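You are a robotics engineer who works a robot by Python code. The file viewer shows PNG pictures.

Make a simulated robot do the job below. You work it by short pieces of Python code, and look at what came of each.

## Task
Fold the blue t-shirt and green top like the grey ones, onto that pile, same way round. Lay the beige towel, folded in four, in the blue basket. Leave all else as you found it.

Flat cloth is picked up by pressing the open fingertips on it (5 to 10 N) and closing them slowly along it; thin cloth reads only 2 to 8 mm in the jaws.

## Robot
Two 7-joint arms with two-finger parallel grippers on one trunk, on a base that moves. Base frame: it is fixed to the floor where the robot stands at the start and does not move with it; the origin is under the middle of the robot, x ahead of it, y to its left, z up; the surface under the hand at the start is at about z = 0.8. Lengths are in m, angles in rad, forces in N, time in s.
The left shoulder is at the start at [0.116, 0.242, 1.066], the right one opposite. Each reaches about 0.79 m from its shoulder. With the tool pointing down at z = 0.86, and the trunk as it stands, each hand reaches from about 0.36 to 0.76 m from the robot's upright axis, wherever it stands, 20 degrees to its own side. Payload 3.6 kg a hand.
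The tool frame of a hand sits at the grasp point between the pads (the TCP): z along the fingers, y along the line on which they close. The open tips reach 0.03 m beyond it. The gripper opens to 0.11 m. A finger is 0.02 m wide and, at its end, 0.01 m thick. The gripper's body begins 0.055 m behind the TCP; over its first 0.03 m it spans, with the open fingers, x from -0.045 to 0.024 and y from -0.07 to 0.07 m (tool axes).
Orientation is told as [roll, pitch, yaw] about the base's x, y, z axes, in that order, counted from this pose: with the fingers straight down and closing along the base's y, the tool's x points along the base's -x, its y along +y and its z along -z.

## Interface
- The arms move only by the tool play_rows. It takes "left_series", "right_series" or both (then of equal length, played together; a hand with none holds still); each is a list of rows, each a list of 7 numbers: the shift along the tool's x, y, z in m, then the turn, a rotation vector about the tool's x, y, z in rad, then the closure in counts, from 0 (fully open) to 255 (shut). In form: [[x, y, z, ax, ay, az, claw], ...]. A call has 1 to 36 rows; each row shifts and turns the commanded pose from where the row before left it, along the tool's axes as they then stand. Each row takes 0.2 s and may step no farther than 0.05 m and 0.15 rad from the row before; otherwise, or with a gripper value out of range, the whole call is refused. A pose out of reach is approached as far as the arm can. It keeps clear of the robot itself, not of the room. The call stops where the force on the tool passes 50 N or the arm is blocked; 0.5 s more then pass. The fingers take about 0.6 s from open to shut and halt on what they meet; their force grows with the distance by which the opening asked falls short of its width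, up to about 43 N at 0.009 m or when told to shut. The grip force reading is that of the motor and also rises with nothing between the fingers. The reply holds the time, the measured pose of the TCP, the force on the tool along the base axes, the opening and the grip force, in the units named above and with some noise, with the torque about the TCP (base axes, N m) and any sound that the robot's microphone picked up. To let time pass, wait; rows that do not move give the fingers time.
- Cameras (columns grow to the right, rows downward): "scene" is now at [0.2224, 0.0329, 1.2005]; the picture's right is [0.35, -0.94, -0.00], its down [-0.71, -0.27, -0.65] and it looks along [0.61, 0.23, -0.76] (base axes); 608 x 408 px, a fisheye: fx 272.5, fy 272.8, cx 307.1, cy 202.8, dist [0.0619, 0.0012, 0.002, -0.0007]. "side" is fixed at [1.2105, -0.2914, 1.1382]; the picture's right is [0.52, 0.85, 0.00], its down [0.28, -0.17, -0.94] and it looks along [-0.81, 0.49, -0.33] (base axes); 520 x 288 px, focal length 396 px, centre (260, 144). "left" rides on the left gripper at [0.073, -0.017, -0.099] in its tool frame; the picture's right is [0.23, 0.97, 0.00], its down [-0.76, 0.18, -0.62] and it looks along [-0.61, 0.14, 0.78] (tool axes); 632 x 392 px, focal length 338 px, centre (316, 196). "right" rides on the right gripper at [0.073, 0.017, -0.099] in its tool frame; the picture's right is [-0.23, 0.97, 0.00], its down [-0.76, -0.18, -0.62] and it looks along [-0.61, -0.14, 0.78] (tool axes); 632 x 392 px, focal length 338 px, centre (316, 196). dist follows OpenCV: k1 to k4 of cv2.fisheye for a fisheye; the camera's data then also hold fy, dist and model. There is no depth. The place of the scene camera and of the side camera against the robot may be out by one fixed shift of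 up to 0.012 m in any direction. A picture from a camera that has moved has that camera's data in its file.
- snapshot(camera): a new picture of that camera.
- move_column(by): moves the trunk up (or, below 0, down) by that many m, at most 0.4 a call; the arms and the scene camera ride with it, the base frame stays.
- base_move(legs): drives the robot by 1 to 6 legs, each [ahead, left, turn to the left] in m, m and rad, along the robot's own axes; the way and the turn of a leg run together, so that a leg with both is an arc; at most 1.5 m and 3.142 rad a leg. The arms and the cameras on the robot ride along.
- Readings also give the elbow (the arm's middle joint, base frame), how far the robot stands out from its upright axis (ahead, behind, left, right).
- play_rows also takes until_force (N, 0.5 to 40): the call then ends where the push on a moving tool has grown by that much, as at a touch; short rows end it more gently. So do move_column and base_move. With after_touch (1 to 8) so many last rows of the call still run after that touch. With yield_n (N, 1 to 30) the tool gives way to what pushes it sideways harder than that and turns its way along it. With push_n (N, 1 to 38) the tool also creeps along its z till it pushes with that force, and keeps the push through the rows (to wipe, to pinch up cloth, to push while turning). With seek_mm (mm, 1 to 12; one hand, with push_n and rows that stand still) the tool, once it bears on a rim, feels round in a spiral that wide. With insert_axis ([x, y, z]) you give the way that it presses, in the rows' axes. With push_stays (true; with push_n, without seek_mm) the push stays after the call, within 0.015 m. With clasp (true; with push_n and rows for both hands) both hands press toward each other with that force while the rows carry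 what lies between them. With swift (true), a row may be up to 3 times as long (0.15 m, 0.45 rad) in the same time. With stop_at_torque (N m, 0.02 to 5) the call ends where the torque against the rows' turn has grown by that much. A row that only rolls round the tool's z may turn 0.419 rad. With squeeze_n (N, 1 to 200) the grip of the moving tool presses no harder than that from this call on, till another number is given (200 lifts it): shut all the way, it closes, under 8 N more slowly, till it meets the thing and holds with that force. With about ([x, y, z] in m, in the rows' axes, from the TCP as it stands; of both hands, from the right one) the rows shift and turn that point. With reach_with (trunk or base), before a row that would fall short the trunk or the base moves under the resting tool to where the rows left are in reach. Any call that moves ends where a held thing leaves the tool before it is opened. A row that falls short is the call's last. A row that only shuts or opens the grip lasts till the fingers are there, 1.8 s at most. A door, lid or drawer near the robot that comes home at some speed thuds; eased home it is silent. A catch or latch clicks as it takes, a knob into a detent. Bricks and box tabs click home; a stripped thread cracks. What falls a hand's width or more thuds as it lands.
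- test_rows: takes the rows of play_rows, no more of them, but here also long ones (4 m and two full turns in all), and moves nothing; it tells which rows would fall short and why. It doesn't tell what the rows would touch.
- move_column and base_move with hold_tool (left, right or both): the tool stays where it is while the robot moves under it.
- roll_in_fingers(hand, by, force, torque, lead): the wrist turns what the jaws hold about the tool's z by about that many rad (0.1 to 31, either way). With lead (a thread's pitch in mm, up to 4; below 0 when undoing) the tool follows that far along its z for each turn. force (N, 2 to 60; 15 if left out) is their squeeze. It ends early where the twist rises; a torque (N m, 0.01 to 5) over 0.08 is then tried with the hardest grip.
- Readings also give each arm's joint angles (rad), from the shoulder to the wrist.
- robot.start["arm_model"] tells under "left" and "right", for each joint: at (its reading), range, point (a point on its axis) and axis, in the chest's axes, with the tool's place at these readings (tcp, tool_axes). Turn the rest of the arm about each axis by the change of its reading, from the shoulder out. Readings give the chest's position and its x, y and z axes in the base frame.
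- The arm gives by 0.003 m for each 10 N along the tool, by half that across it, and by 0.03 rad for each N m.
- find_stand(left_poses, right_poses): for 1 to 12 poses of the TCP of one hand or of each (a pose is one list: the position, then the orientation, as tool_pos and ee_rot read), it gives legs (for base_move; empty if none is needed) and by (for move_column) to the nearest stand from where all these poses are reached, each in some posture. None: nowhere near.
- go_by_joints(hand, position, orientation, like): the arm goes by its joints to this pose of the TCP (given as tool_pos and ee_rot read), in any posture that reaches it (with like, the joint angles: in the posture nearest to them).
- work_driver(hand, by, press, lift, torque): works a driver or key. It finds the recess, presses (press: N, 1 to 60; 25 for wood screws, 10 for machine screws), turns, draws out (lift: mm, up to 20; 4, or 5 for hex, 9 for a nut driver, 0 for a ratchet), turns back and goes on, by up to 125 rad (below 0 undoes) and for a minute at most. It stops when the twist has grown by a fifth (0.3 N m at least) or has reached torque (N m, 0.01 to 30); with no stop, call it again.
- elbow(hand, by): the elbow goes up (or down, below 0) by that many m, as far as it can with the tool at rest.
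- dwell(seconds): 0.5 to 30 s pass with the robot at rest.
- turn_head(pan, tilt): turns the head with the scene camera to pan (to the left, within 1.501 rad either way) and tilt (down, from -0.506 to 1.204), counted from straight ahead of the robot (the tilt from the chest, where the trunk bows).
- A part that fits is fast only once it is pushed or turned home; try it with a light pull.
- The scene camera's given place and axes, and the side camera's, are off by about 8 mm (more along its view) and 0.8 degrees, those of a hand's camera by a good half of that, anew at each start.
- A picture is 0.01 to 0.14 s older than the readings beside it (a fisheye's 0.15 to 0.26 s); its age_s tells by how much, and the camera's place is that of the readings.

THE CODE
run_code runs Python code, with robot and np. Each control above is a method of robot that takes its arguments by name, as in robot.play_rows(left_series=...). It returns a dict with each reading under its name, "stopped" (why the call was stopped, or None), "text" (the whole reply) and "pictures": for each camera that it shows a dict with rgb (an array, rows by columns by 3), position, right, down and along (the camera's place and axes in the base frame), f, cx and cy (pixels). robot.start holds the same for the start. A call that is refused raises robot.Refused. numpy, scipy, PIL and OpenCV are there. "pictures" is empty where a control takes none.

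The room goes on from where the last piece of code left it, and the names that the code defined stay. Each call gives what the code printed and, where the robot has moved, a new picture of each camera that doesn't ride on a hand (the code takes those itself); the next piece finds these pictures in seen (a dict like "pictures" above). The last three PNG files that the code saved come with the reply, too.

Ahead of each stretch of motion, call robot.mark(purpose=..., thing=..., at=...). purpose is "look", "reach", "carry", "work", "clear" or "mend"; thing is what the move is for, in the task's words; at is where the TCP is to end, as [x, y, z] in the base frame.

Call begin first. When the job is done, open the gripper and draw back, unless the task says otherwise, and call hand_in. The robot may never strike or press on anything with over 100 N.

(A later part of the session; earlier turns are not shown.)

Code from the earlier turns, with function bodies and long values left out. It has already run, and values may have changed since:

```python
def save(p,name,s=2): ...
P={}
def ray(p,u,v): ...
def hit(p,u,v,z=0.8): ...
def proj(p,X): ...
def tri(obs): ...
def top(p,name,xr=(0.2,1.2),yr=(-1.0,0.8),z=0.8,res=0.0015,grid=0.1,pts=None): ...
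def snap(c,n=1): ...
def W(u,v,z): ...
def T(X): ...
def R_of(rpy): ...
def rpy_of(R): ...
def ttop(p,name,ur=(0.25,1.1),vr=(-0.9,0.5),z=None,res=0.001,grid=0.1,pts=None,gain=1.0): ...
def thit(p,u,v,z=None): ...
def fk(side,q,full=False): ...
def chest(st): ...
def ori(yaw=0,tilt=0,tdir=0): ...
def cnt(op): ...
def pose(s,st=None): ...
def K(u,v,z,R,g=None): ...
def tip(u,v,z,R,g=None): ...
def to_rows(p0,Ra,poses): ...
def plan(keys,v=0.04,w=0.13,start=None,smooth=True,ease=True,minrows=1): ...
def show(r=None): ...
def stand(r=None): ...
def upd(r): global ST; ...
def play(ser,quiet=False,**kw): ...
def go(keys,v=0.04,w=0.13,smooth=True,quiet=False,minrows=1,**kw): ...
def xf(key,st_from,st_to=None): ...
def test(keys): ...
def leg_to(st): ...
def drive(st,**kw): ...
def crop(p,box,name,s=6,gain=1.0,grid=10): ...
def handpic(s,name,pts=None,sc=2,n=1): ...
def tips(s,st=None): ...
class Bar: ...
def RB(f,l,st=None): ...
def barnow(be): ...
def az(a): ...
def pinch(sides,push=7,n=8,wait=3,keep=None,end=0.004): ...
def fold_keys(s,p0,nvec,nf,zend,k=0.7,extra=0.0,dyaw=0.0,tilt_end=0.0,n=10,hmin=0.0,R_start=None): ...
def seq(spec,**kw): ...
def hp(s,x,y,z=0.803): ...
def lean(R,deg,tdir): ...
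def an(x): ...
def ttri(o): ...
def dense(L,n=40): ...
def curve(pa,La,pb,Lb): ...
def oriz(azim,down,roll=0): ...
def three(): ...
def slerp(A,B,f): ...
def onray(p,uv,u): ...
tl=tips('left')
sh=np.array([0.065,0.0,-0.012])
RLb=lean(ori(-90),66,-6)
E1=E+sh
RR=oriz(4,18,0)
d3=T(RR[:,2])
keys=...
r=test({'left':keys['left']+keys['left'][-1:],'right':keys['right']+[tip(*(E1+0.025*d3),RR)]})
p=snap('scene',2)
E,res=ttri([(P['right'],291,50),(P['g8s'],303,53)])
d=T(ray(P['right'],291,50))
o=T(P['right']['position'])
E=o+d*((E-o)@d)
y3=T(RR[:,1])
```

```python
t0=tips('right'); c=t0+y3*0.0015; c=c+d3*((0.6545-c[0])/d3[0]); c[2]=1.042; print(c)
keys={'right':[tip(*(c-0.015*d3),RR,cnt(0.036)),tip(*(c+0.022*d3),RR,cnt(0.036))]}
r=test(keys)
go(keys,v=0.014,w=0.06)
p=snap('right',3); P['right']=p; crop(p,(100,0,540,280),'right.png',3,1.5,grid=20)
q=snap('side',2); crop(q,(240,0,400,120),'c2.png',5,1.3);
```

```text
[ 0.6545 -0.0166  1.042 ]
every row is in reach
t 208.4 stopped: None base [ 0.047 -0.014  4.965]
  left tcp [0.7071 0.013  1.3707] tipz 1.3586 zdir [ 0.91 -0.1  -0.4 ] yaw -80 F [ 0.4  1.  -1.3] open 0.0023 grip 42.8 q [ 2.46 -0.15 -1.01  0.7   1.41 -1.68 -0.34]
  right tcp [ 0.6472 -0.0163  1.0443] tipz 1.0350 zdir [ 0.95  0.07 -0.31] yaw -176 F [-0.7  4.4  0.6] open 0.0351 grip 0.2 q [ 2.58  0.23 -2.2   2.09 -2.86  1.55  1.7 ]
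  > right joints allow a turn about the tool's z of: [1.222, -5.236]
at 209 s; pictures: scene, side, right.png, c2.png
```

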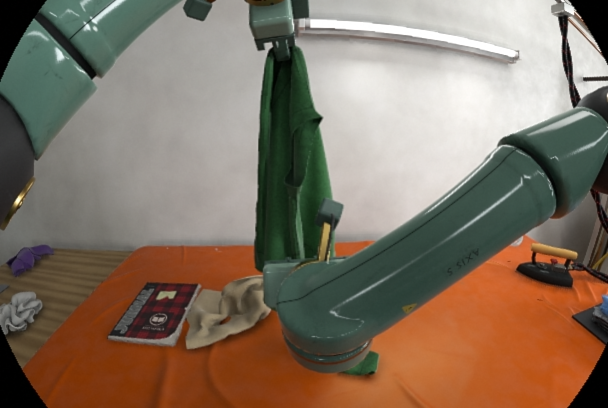

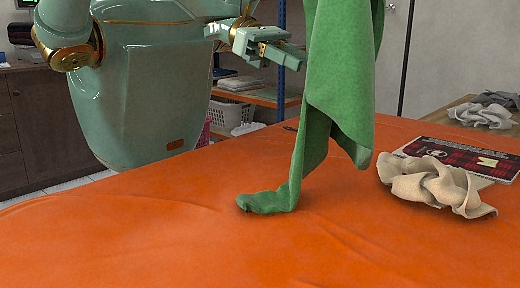

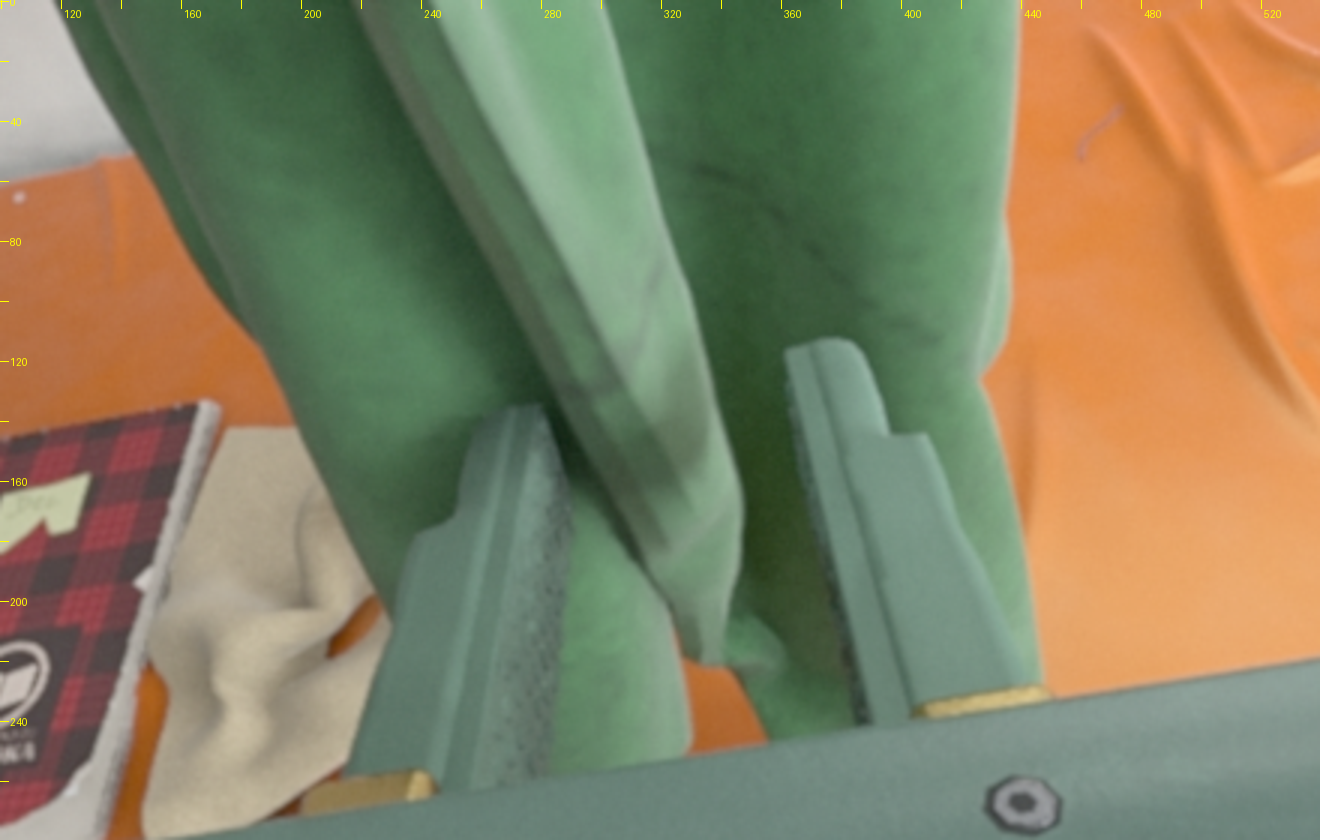

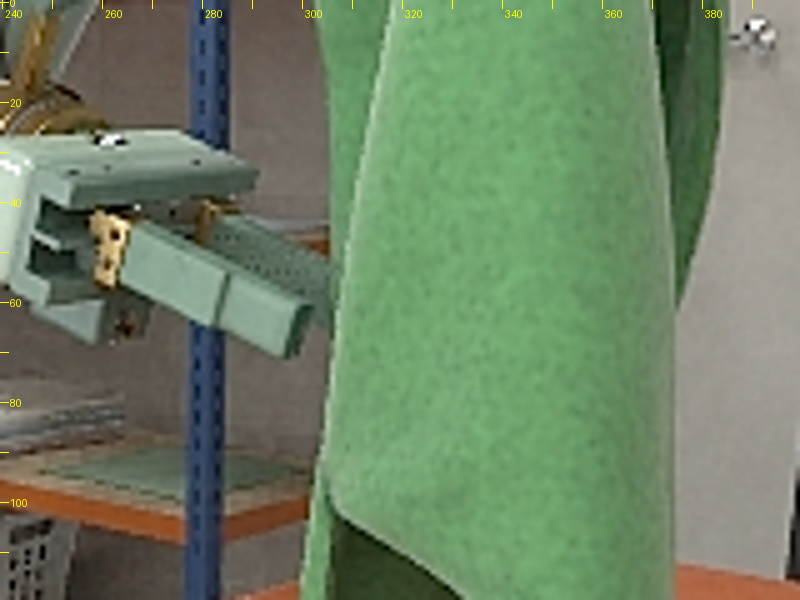

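```python
t0=tips('right'); n=5
seq({'right':[tip(*(t0-y3*0.013*i/n),RR,cnt(0.036*(1-i/n))) for i in range(1,n+1)]+[tip(*(t0-y3*0.013),RR,255)]})
p=snap('right',2); P['right']=p; crop(p,(100,0,540,280),'right.png',2,1.5,grid=20)
tl,tr=tips('left'),tips('right'); D=np.linalg.norm(tl-tr); print(D)
```

```text
t 211.5 stopped: None base [ 0.047 -0.014  4.965]
  left tcp [0.7071 0.0129 1.3706] tipz 1.3585 zdir [ 0.91 -0.1  -0.4 ] yaw -80 F [ 0.4  1.  -1.3] open 0.0023 grip 43.1 q [ 2.46 -0.15 -1.01  0.7   1.41 -1.68 -0.34]
  right tcp [ 0.646  -0.0039  1.0439] tipz 1.0348 zdir [ 0.95  0.07 -0.3 ] yaw -176 F [-0.5  4.3  0.6] open 0.0022 grip 43.5 q [ 2.57  0.2  -2.18  2.06 -2.85  1.56  1.7 ]
  > right joints allow a turn about the tool's z of: [1.222, -5.236]
0.32932043997998717
at 212 s; pictures: scene, side, right.png
```

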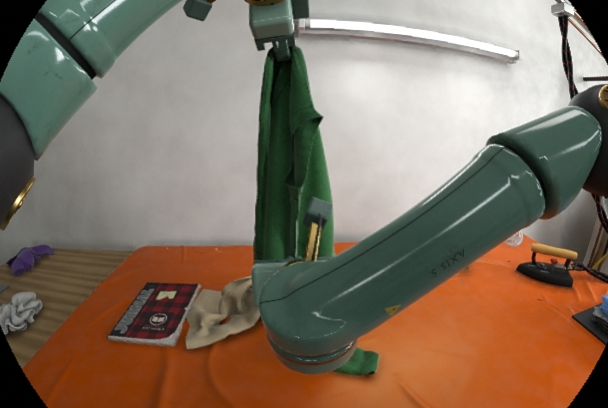

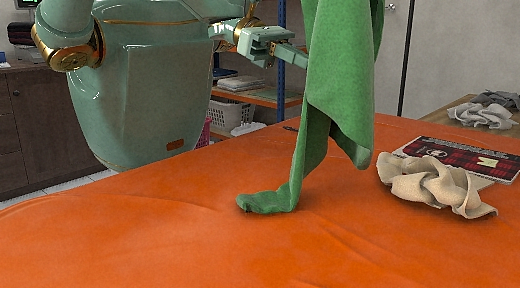

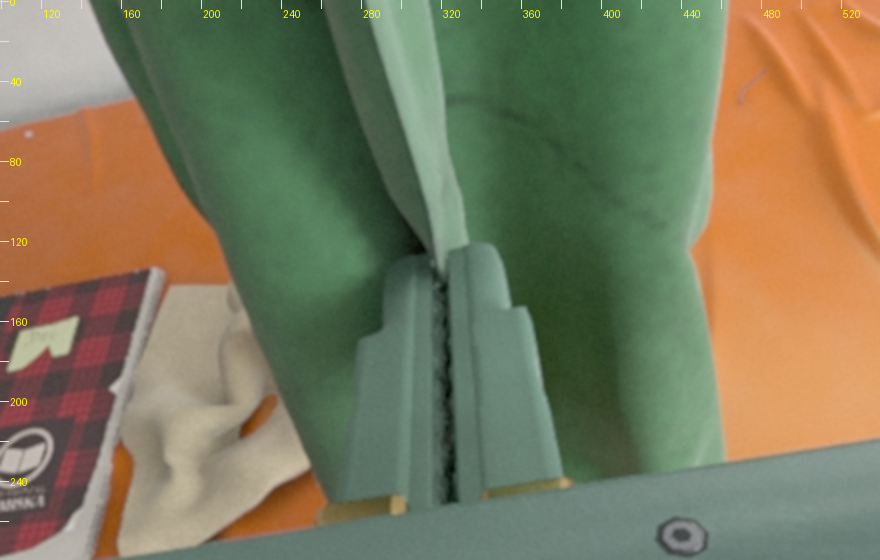

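```python
RLa,RRa=pose('left')[1],pose('right')[1]
RLb=lean(ori(-90),58,-10); RRb=lean(ori(-90),58,10)
c0=(tl+tr)/2; c1=np.array([0.70,-0.09,1.275]); e0=(tl-tr)/D; e1=np.array([0,1,0.])
keys={'left':[],'right':[]}
for f in np.linspace(0,1,7)[1:]:
    e=e0*(1-f)+e1*f; e/=np.linalg.norm(e); c=c0+(c1-c0)*f; h=0.160*e
    keys['left'].append(tip(*(c+h),slerp(RLa,RLb,f),255)); keys['right'].append(tip(*(c-h),slerp(RRa,RRb,f),255))
r=test(keys)
if 'every' in r['text']:
    robot.mark(purpose="work", thing="green top", at=list(map(float,keys['right'][-1][0])))
    go(keys,v=0.028,w=0.1)
    p=snap('scene',3); P['g10']=p; crop(p,(160,20,560,400),'c.png',3,1.6,grid=20)
    q=snap('side',3); P['g10s']=q; crop(q,(120,0,420,200),'c2.png',4,1.3)
```

```text
every row is in reach
t 215.9 stopped: None base [ 0.047 -0.014  4.965]
  left tcp [0.675  0.0749 1.2912] tipz 1.2752 zdir [ 0.83 -0.15 -0.53] yaw -82 F [ 0.2  0.7 -1. ] open 0.0023 grip 43.0 q [ 2.25  0.18 -0.99  1.3   1.66 -1.96 -0.02]
  right tcp [ 0.6761 -0.2536  1.2918] tipz 1.2759 zdir [ 0.84  0.15 -0.53] yaw -98 F [-0.5  3.7 -0.4] open 0.0022 grip 43.6 q [ 2.7   0.89 -1.66  1.57 -2.08  1.57 -1.23]
  > left joints allow a turn about the tool's z of: [2.967, -2.967]
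  > right joints allow a turn about the tool's z of: [4.538, -1.745]
at 216 s; pictures: scene, side, c.png, c2.png
```

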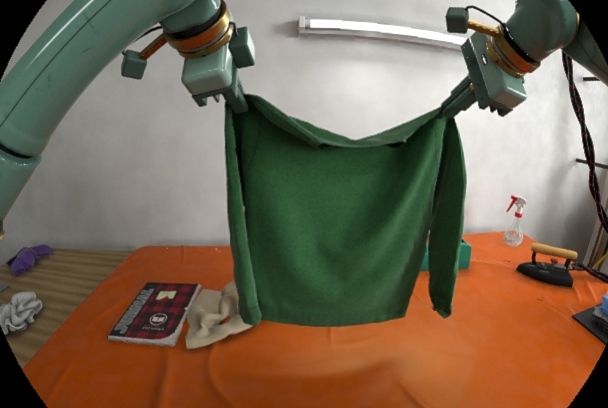

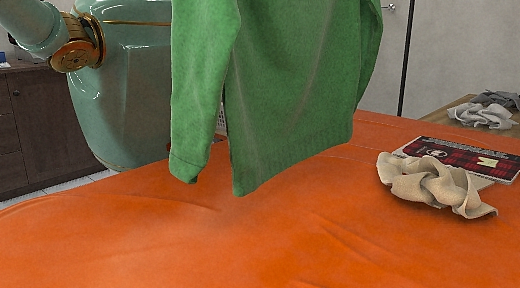

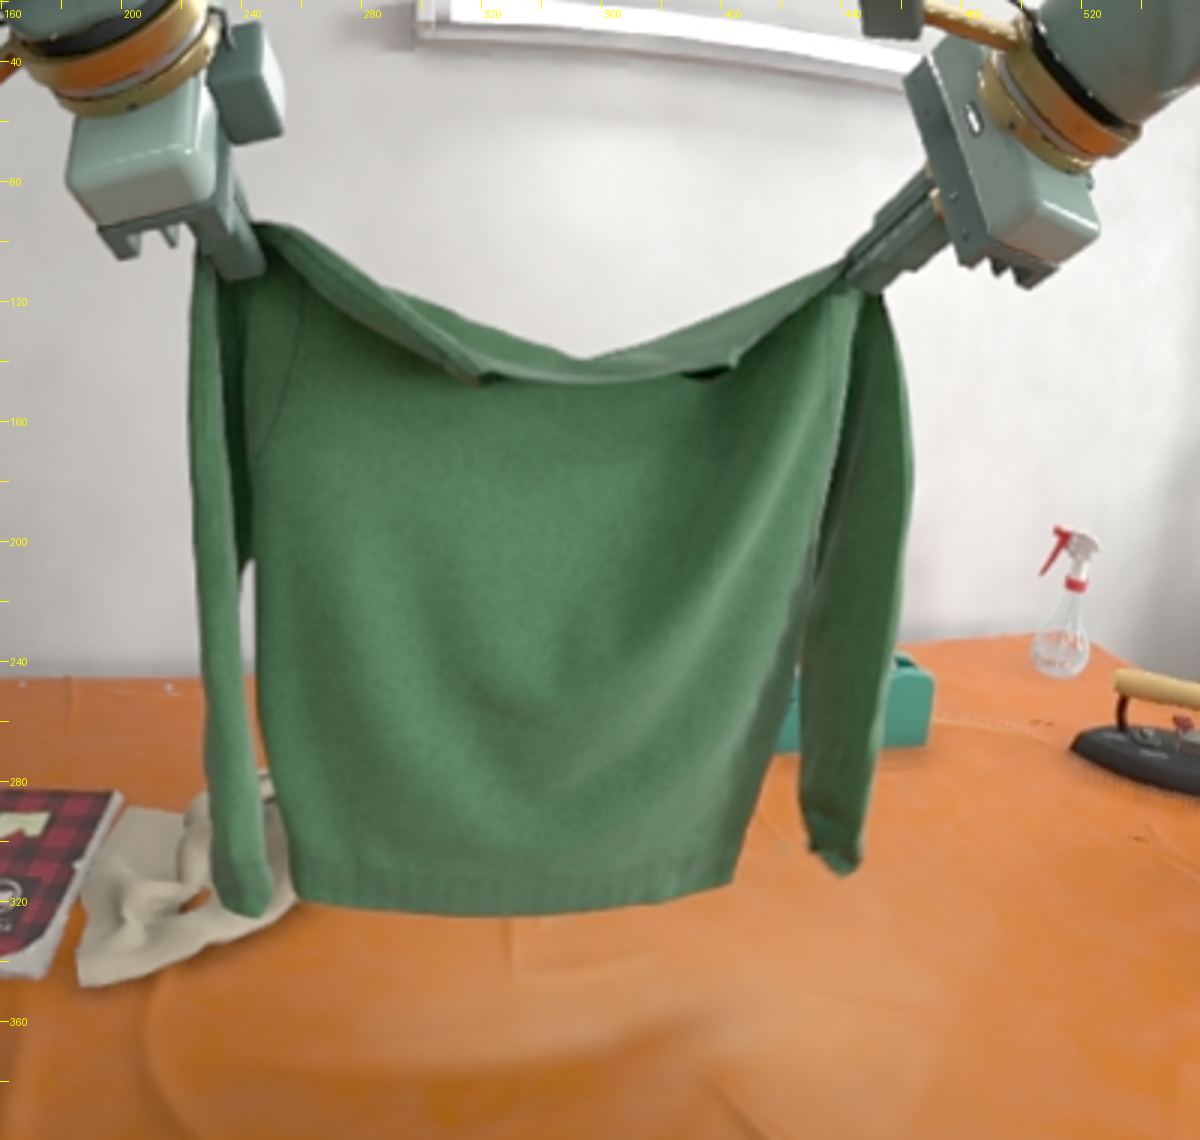

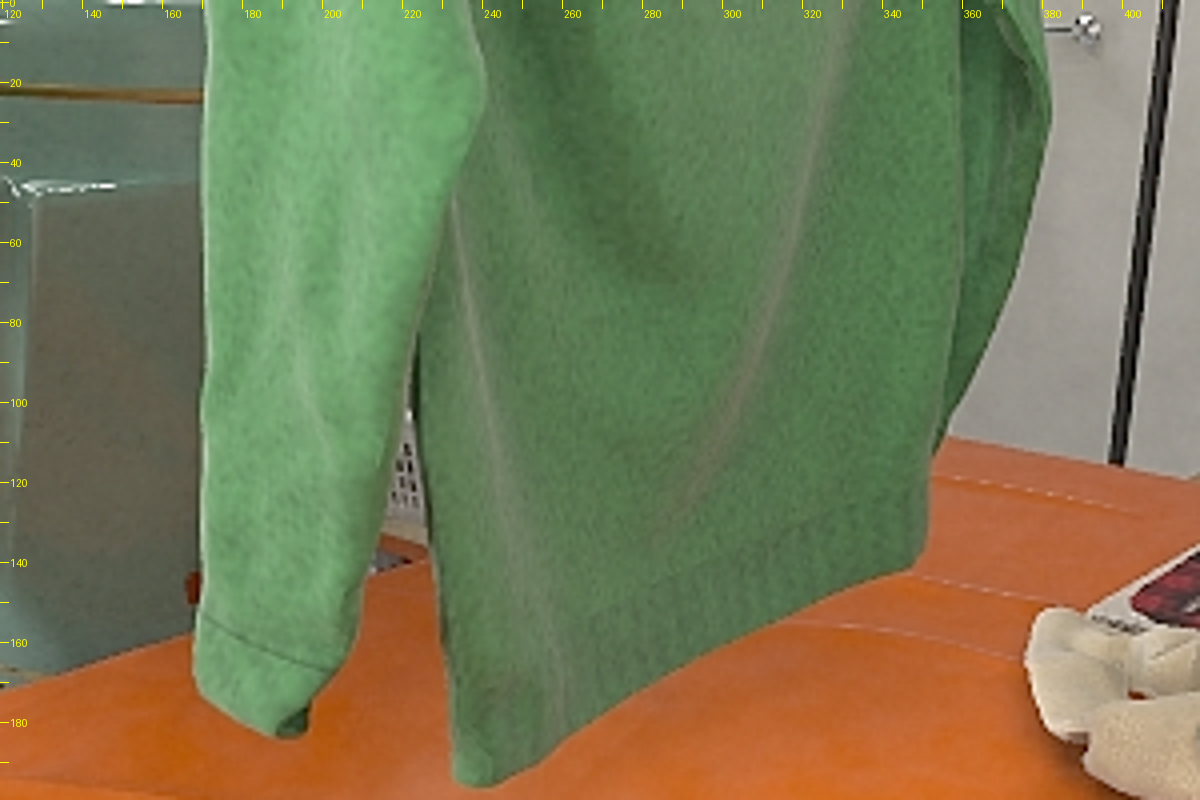

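```python
t0=tips('right'); R=pose('right')[1]
ser,_=plan({'right':[tip(*(t0+np.array([0,-0.06,0.0])),R,255)]},v=0.005,ease=False)
r=play(ser,until_force=1.6)
print(np.linalg.norm(tips('left')-tips('right')))
p=snap('scene',2); P['g11']=p; crop(p,(160,20,560,400),'c.png',3,1.6,grid=20)
q=snap('side',2); P['g11s']=q; crop(q,(120,0,420,220),'c2.png',3,1.3)
p=snap('right',2); P['right']=p; crop(p,(0,0,632,300),'right.png',2,1.5,grid=20);
```

```text
t 221.9 stopped: stopped in row 13 (right hand): the force on the tool changed by as much as was asked; the commanded pose now lies on the row's line, as far along as the tool got base [ 0.047 -0.014  4.965]
  left tcp [0.6748 0.0739 1.2916] tipz 1.2756 zdir [ 0.83 -0.15 -0.53] yaw -82 F [ 0.3 -0.6 -0.7] open 0.0023 grip 43.2 q [ 2.25  0.18 -0.99  1.29  1.66 -1.96 -0.02]
  right tcp [ 0.6764 -0.3083  1.2917] tipz 1.2758 zdir [ 0.83  0.15 -0.53] yaw -99 F [-0.2  4.6 -0.1] open 0.0022 grip 43.4 q [ 2.66  0.99 -1.58  1.52 -2.09  1.61 -1.38]
  > right joints allow a turn about the tool's z of: [4.712, -1.571]
  > stopped in row 13 (right hand): the force on the tool changed by as much as was asked; the commanded pose now lies on the row's line, as far along as the tool got
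0.37343103529992594
at 223 s; pictures: scene, side, c.png, c2.png, right.png
```

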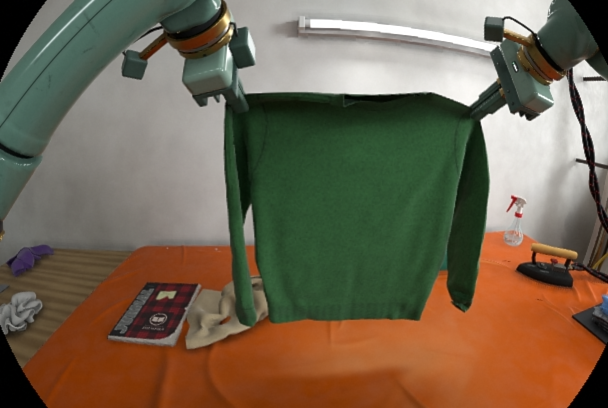

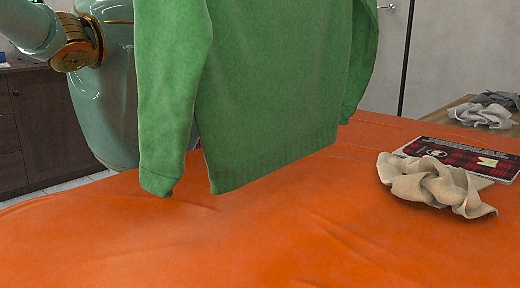

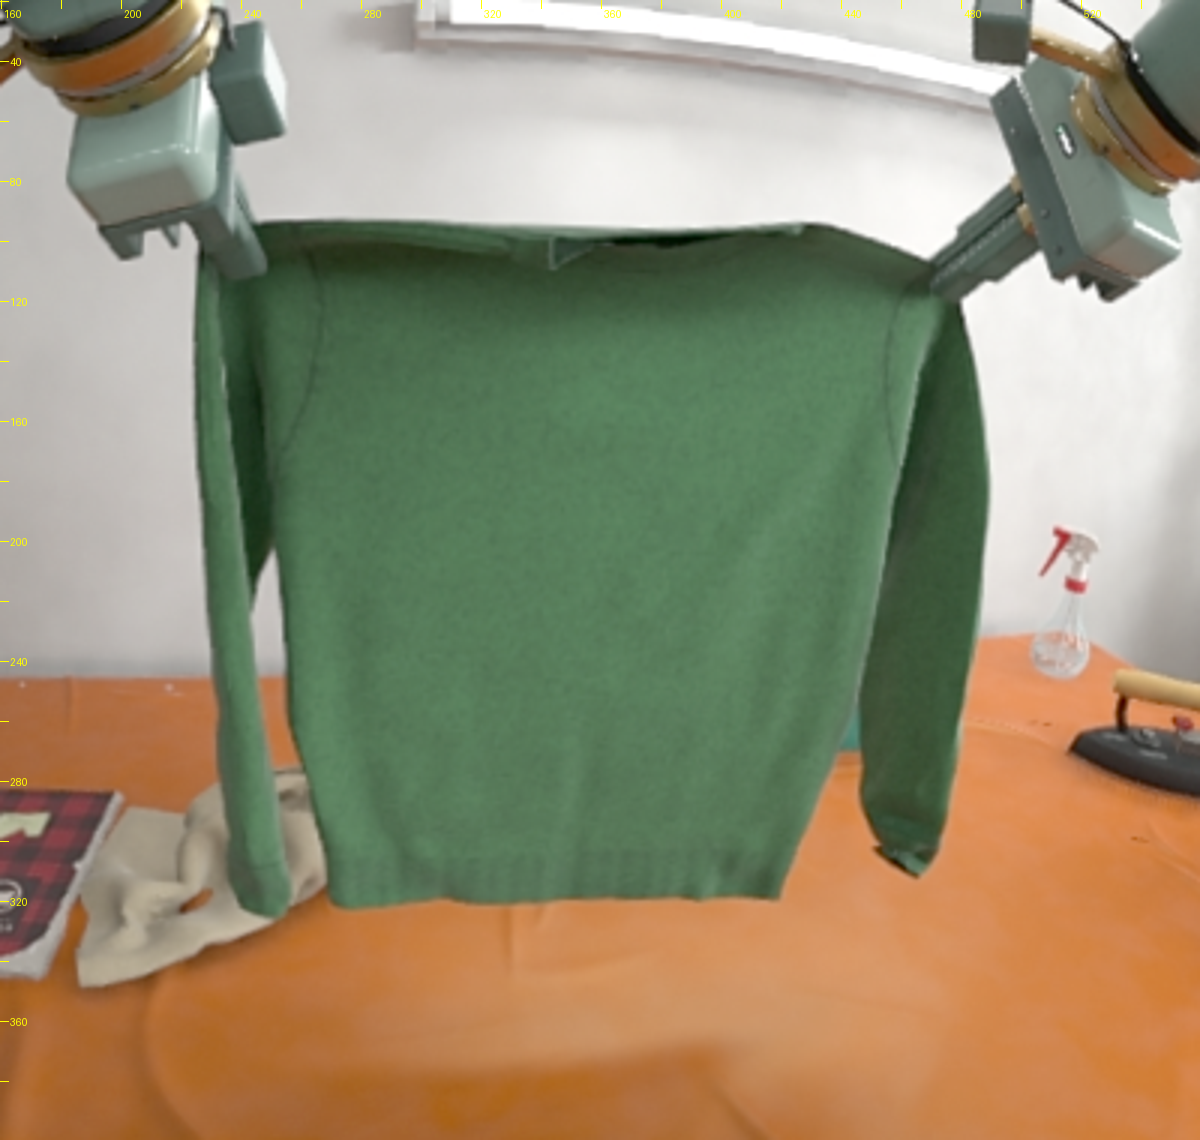

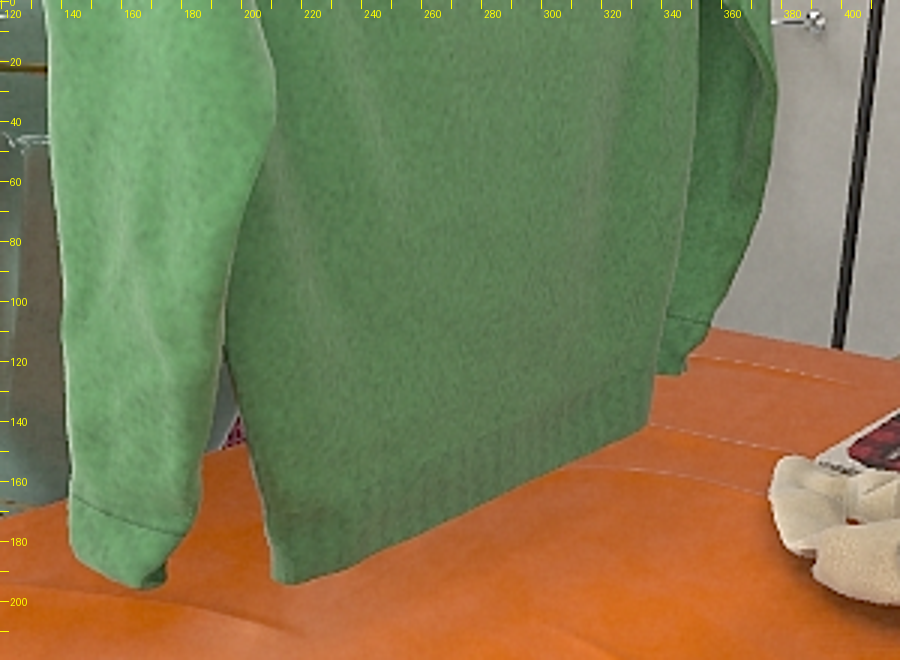

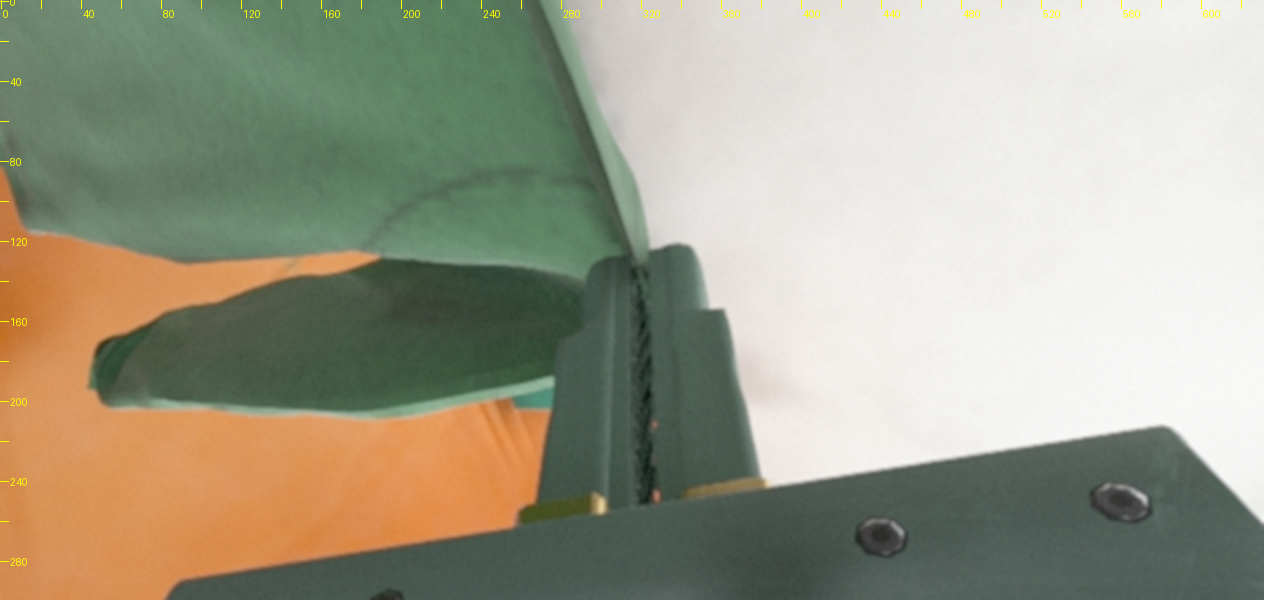

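```python
import inspect
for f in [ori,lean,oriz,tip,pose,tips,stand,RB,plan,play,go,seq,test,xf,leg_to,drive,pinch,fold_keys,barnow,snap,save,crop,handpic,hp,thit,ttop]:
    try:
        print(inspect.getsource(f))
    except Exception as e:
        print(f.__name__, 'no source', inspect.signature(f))
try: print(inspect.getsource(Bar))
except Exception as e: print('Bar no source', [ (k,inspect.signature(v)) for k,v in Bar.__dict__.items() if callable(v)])
show()
print(stand())
p=snap('scene'); save(p,'sc.png')
p=snap('side'); save(p,'sd.png')
```

```text
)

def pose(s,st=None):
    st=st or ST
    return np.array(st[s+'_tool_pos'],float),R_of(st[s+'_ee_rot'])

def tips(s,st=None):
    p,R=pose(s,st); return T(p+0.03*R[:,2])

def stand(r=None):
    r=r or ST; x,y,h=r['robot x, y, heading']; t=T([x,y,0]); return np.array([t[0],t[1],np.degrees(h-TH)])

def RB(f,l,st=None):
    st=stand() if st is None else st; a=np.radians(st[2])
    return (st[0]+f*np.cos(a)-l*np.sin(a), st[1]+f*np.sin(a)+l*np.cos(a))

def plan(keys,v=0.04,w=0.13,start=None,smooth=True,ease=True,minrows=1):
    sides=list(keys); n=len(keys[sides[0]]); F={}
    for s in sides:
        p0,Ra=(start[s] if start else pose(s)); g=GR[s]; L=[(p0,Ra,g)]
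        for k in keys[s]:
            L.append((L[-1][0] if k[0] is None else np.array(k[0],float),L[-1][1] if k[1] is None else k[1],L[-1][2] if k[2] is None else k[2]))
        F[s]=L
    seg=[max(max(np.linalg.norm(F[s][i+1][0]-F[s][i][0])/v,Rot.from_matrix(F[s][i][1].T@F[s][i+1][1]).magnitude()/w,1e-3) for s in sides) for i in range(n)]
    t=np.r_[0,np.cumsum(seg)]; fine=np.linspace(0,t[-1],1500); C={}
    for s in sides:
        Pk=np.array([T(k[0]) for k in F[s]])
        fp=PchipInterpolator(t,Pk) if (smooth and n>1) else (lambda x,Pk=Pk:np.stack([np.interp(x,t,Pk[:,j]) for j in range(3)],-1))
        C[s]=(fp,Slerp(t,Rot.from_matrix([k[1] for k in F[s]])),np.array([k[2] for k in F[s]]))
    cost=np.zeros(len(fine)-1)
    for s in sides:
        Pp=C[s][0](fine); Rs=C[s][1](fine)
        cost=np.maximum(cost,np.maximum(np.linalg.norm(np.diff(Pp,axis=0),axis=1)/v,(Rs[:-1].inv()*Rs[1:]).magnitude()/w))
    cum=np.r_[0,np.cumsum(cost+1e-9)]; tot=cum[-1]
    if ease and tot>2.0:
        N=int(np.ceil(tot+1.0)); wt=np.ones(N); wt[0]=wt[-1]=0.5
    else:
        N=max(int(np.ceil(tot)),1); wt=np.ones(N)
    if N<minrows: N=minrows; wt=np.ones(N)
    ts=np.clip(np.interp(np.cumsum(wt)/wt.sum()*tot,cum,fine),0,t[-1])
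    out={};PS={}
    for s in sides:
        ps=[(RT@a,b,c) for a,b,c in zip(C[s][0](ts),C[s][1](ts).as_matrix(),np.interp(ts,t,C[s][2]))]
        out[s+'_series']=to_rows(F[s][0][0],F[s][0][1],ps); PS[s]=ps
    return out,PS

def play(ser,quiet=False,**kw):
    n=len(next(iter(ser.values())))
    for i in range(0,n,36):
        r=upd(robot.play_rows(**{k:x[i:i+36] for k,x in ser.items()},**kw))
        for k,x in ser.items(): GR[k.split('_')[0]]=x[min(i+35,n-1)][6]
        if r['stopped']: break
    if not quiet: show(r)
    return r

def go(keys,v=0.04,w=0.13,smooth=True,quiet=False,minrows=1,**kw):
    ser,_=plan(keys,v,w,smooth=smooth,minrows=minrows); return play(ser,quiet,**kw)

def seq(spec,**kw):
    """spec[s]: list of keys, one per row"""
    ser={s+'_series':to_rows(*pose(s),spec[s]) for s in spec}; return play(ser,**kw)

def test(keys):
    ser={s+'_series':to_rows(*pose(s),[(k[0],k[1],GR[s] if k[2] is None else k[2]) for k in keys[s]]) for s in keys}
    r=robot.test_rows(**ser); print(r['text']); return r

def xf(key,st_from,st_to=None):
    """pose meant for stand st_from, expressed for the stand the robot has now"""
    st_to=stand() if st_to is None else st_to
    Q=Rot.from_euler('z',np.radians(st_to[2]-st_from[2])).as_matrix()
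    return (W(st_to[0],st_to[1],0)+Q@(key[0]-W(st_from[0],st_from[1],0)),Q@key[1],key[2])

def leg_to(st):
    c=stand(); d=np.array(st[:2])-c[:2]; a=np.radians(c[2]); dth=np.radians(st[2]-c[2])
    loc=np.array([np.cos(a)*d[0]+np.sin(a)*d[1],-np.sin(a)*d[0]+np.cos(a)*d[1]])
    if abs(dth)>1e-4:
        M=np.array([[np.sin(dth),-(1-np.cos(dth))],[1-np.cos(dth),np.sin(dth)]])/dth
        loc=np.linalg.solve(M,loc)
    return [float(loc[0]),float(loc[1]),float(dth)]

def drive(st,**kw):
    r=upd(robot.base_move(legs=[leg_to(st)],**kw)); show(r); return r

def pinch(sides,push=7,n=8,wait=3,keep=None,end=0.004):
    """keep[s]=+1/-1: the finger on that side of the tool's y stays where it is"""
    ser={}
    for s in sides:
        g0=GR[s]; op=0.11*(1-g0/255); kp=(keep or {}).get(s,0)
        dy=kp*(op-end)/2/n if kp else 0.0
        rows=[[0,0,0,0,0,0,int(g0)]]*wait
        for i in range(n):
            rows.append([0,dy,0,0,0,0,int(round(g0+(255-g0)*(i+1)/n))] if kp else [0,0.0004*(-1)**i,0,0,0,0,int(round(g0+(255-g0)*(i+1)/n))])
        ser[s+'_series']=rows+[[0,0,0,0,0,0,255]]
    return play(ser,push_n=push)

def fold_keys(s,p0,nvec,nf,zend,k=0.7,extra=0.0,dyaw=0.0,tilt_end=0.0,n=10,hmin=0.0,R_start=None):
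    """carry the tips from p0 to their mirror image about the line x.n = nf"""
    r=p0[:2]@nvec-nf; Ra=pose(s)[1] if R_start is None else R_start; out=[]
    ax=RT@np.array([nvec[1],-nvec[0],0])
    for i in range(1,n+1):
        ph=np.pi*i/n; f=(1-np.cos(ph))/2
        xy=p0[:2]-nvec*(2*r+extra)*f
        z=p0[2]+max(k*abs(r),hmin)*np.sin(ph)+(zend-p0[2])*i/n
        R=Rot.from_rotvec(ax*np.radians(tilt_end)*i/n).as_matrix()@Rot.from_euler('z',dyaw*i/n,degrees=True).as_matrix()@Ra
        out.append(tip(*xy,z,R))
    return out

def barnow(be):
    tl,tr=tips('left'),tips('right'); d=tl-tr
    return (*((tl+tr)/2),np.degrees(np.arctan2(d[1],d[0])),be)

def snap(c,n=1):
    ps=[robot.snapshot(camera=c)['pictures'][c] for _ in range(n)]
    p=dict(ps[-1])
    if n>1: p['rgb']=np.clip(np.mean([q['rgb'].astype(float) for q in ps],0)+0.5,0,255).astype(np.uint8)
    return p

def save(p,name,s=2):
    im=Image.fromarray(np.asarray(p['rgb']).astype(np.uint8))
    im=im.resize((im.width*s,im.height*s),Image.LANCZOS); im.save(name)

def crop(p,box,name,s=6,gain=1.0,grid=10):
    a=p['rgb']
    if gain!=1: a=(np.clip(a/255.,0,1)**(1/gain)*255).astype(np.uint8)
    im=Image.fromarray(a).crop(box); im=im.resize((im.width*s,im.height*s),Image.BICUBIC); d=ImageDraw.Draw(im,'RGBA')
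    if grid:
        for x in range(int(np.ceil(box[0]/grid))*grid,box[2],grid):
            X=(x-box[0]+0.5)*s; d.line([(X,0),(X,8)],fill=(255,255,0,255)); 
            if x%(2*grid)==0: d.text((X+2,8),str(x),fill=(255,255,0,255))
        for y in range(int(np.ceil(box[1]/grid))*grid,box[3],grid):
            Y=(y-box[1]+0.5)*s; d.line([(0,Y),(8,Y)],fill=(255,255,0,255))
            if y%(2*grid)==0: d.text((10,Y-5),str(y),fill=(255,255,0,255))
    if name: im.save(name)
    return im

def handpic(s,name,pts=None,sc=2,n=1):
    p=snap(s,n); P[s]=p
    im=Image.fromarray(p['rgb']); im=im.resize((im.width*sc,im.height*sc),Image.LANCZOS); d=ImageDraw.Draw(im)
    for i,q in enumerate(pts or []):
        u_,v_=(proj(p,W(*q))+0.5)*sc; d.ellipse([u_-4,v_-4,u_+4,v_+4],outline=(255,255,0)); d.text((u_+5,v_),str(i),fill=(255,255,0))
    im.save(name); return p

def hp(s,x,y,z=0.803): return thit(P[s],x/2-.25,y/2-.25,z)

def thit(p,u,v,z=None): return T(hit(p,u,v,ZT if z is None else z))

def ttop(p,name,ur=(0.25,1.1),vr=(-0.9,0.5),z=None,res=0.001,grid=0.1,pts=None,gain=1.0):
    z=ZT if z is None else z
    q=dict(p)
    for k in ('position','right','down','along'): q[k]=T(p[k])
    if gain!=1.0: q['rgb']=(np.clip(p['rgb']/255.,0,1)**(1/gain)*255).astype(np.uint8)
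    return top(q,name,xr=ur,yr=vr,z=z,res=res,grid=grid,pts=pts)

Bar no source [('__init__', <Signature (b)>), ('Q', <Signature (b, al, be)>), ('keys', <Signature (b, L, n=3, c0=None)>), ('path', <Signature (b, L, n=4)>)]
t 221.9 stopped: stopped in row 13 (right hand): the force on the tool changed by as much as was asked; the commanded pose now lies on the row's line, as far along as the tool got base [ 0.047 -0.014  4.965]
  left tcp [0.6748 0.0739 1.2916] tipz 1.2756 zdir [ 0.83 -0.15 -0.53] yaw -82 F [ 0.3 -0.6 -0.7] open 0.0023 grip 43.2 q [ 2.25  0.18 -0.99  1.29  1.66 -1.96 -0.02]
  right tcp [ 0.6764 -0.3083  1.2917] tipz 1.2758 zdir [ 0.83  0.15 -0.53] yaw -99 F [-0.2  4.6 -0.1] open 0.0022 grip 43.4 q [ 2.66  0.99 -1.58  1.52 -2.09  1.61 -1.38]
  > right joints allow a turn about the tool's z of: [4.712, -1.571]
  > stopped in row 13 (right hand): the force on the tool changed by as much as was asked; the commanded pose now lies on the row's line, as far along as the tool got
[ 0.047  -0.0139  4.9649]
at 224 s; pictures: sc.png, sd.png
```

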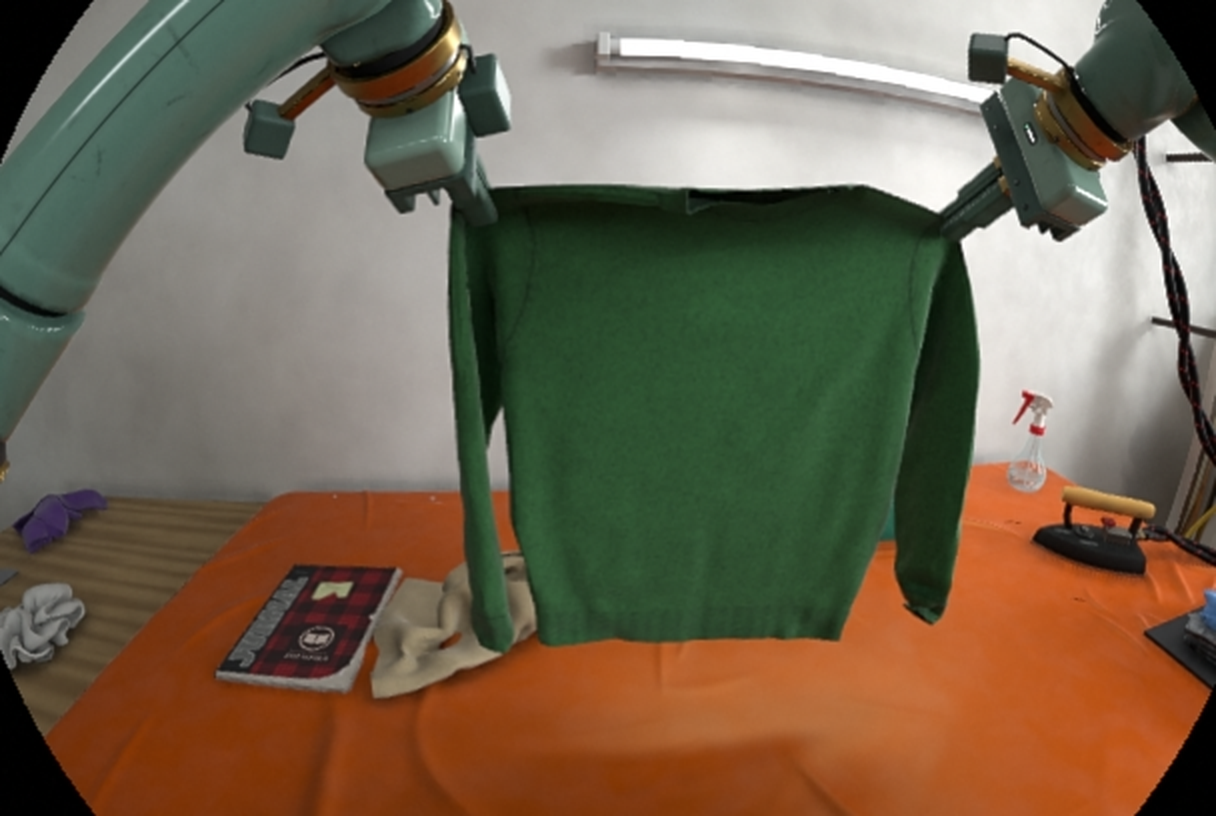

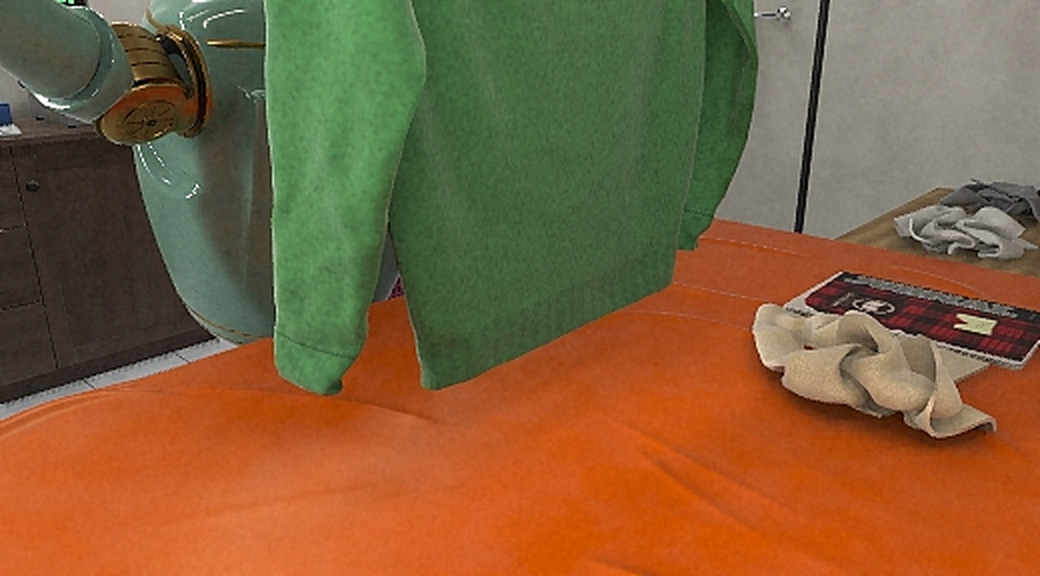

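```python
B=Bar()
print(barnow(0))
for be in (-10,10):
    k=B.keys([(0.7,-0.118,1.276,90,be)],n=1)
    print(be,[ (s,T(k[s][-1][1][:,2]).round(2)) for s in k])
print(B.__dict__)
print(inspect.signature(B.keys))
```

```text
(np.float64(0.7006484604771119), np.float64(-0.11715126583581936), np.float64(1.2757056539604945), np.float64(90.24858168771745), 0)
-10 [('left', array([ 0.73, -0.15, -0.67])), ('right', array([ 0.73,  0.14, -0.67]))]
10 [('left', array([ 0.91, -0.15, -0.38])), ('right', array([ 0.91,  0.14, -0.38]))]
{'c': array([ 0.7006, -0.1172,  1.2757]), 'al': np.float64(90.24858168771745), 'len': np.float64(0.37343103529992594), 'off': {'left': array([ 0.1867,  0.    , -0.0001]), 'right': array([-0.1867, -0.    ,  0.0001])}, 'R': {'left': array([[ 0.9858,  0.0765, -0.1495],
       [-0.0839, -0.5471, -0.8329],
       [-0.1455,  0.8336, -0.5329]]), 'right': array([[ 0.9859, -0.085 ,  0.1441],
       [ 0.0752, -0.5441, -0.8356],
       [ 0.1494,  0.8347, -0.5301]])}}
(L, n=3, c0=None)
at 224 s; pictures: none, as the robot has not moved
```

```python
S1=np.array([-0.02,-0.22,0.0]); v0=-0.25
# where the bar will be after the drive
c=np.array(barnow(0)); s0=stand()
a=np.radians(S1[2]-s0[2]); d=c[:2]-s0[:2]
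c1=np.r_[S1[:2]+np.array([[np.cos(a),-np.sin(a)],[np.sin(a),np.cos(a)]])@d,c[2],c[3]+S1[2]-s0[2],0]
print(c1)
L=[(0.815,v0,1.215,90,8),(0.785,v0,1.165,90,6),(0.685,v0,1.07,90,-2),(0.585,v0,0.975,90,-12),(0.485,v0,0.885,90,-26),(0.42,v0,0.828,90,-38)]
k=B.keys(L,n=1)
kk={s:[xf(q,S1) for q in k[s]] for s in k}
r=test(kk)
```

```text
[ 0.6222 -0.3794  1.2757 85.2837  0.    ]
every row is in reach
at 224 s; pictures: scene, side
```

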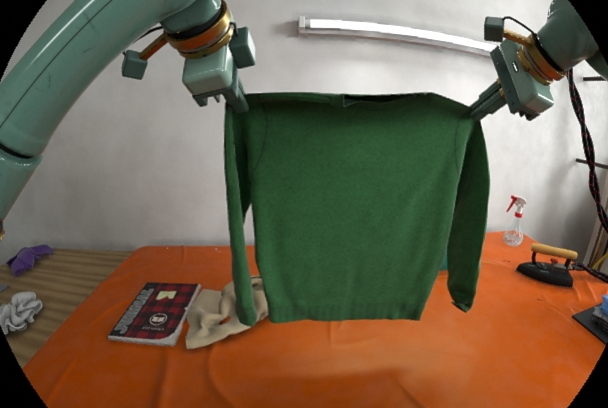

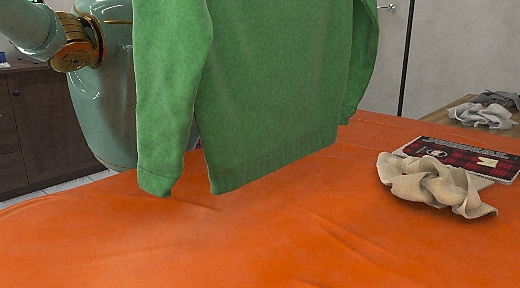

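```python
robot.mark(purpose='carry',thing='green top',at=[float(x) for x in W(0.815,v0,1.215)])
r=drive(S1)
upd(robot.turn_head(pan=0.0,tilt=0.62))
print(barnow(0))
B=Bar()
k=B.path([barnow(0),(0.815,v0,1.222,90,8)])
r=test(k)
if 'every' in r['text']:
    go(k,v=0.03)
print(barnow(8))
p=snap('scene'); save(p,'sc.png')
p=snap('side'); save(p,'sd.png')
```

```text
t 226.2 stopped: None base [-0.014 -0.226  0.037]
  left tcp [ 0.6136 -0.1971  1.2918] tipz 1.2758 zdir [ 0.82 -0.22 -0.53] yaw -87 F [-0.  -1.  -0.9] open 0.0023 grip 43.0 q [ 2.25  0.18 -0.99  1.29  1.66 -1.96 -0.02]
  right tcp [ 0.5805 -0.5778  1.292 ] tipz 1.2760 zdir [ 0.84  0.07 -0.53] yaw -104 F [0.4 4.6 0. ] open 0.0022 grip 42.7 q [ 2.66  0.99 -1.59  1.52 -2.09  1.61 -1.39]
(np.float64(0.6226572934371225), np.float64(-0.38820666977745166), np.float64(1.2758782282858196), np.float64(85.02948263703784), 0)
every row is in reach
t 229.9 stopped: None base [-0.014 -0.226  0.037]
  left tcp [ 0.7884 -0.0588  1.2344] tipz 1.2220 zdir [ 0.9  -0.15 -0.41] yaw -80 F [ 0.3 -0.7 -1.1] open 0.0023 grip 43.0 q [ 2.07  0.24 -0.94  0.81  1.22 -1.32 -0.73]
  right tcp [ 0.7878 -0.4403  1.2339] tipz 1.2215 zdir [ 0.9   0.14 -0.41] yaw -101 F [-0.1  5.5  0. ] open 0.0022 grip 42.8 q [ 2.26  0.4  -1.49  0.84 -2.1   1.07 -1.34]
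  > left joints allow a turn about the tool's z of: [2.269, -3.84]
  > right joints allow a turn about the tool's z of: [4.538, -1.745]
(np.float64(0.815073288467418), np.float64(-0.24959900480377095), np.float64(1.2217743099423621), np.float64(89.90972129695052), 8)
at 230 s; pictures: scene, side, sc.png, sd.png
```

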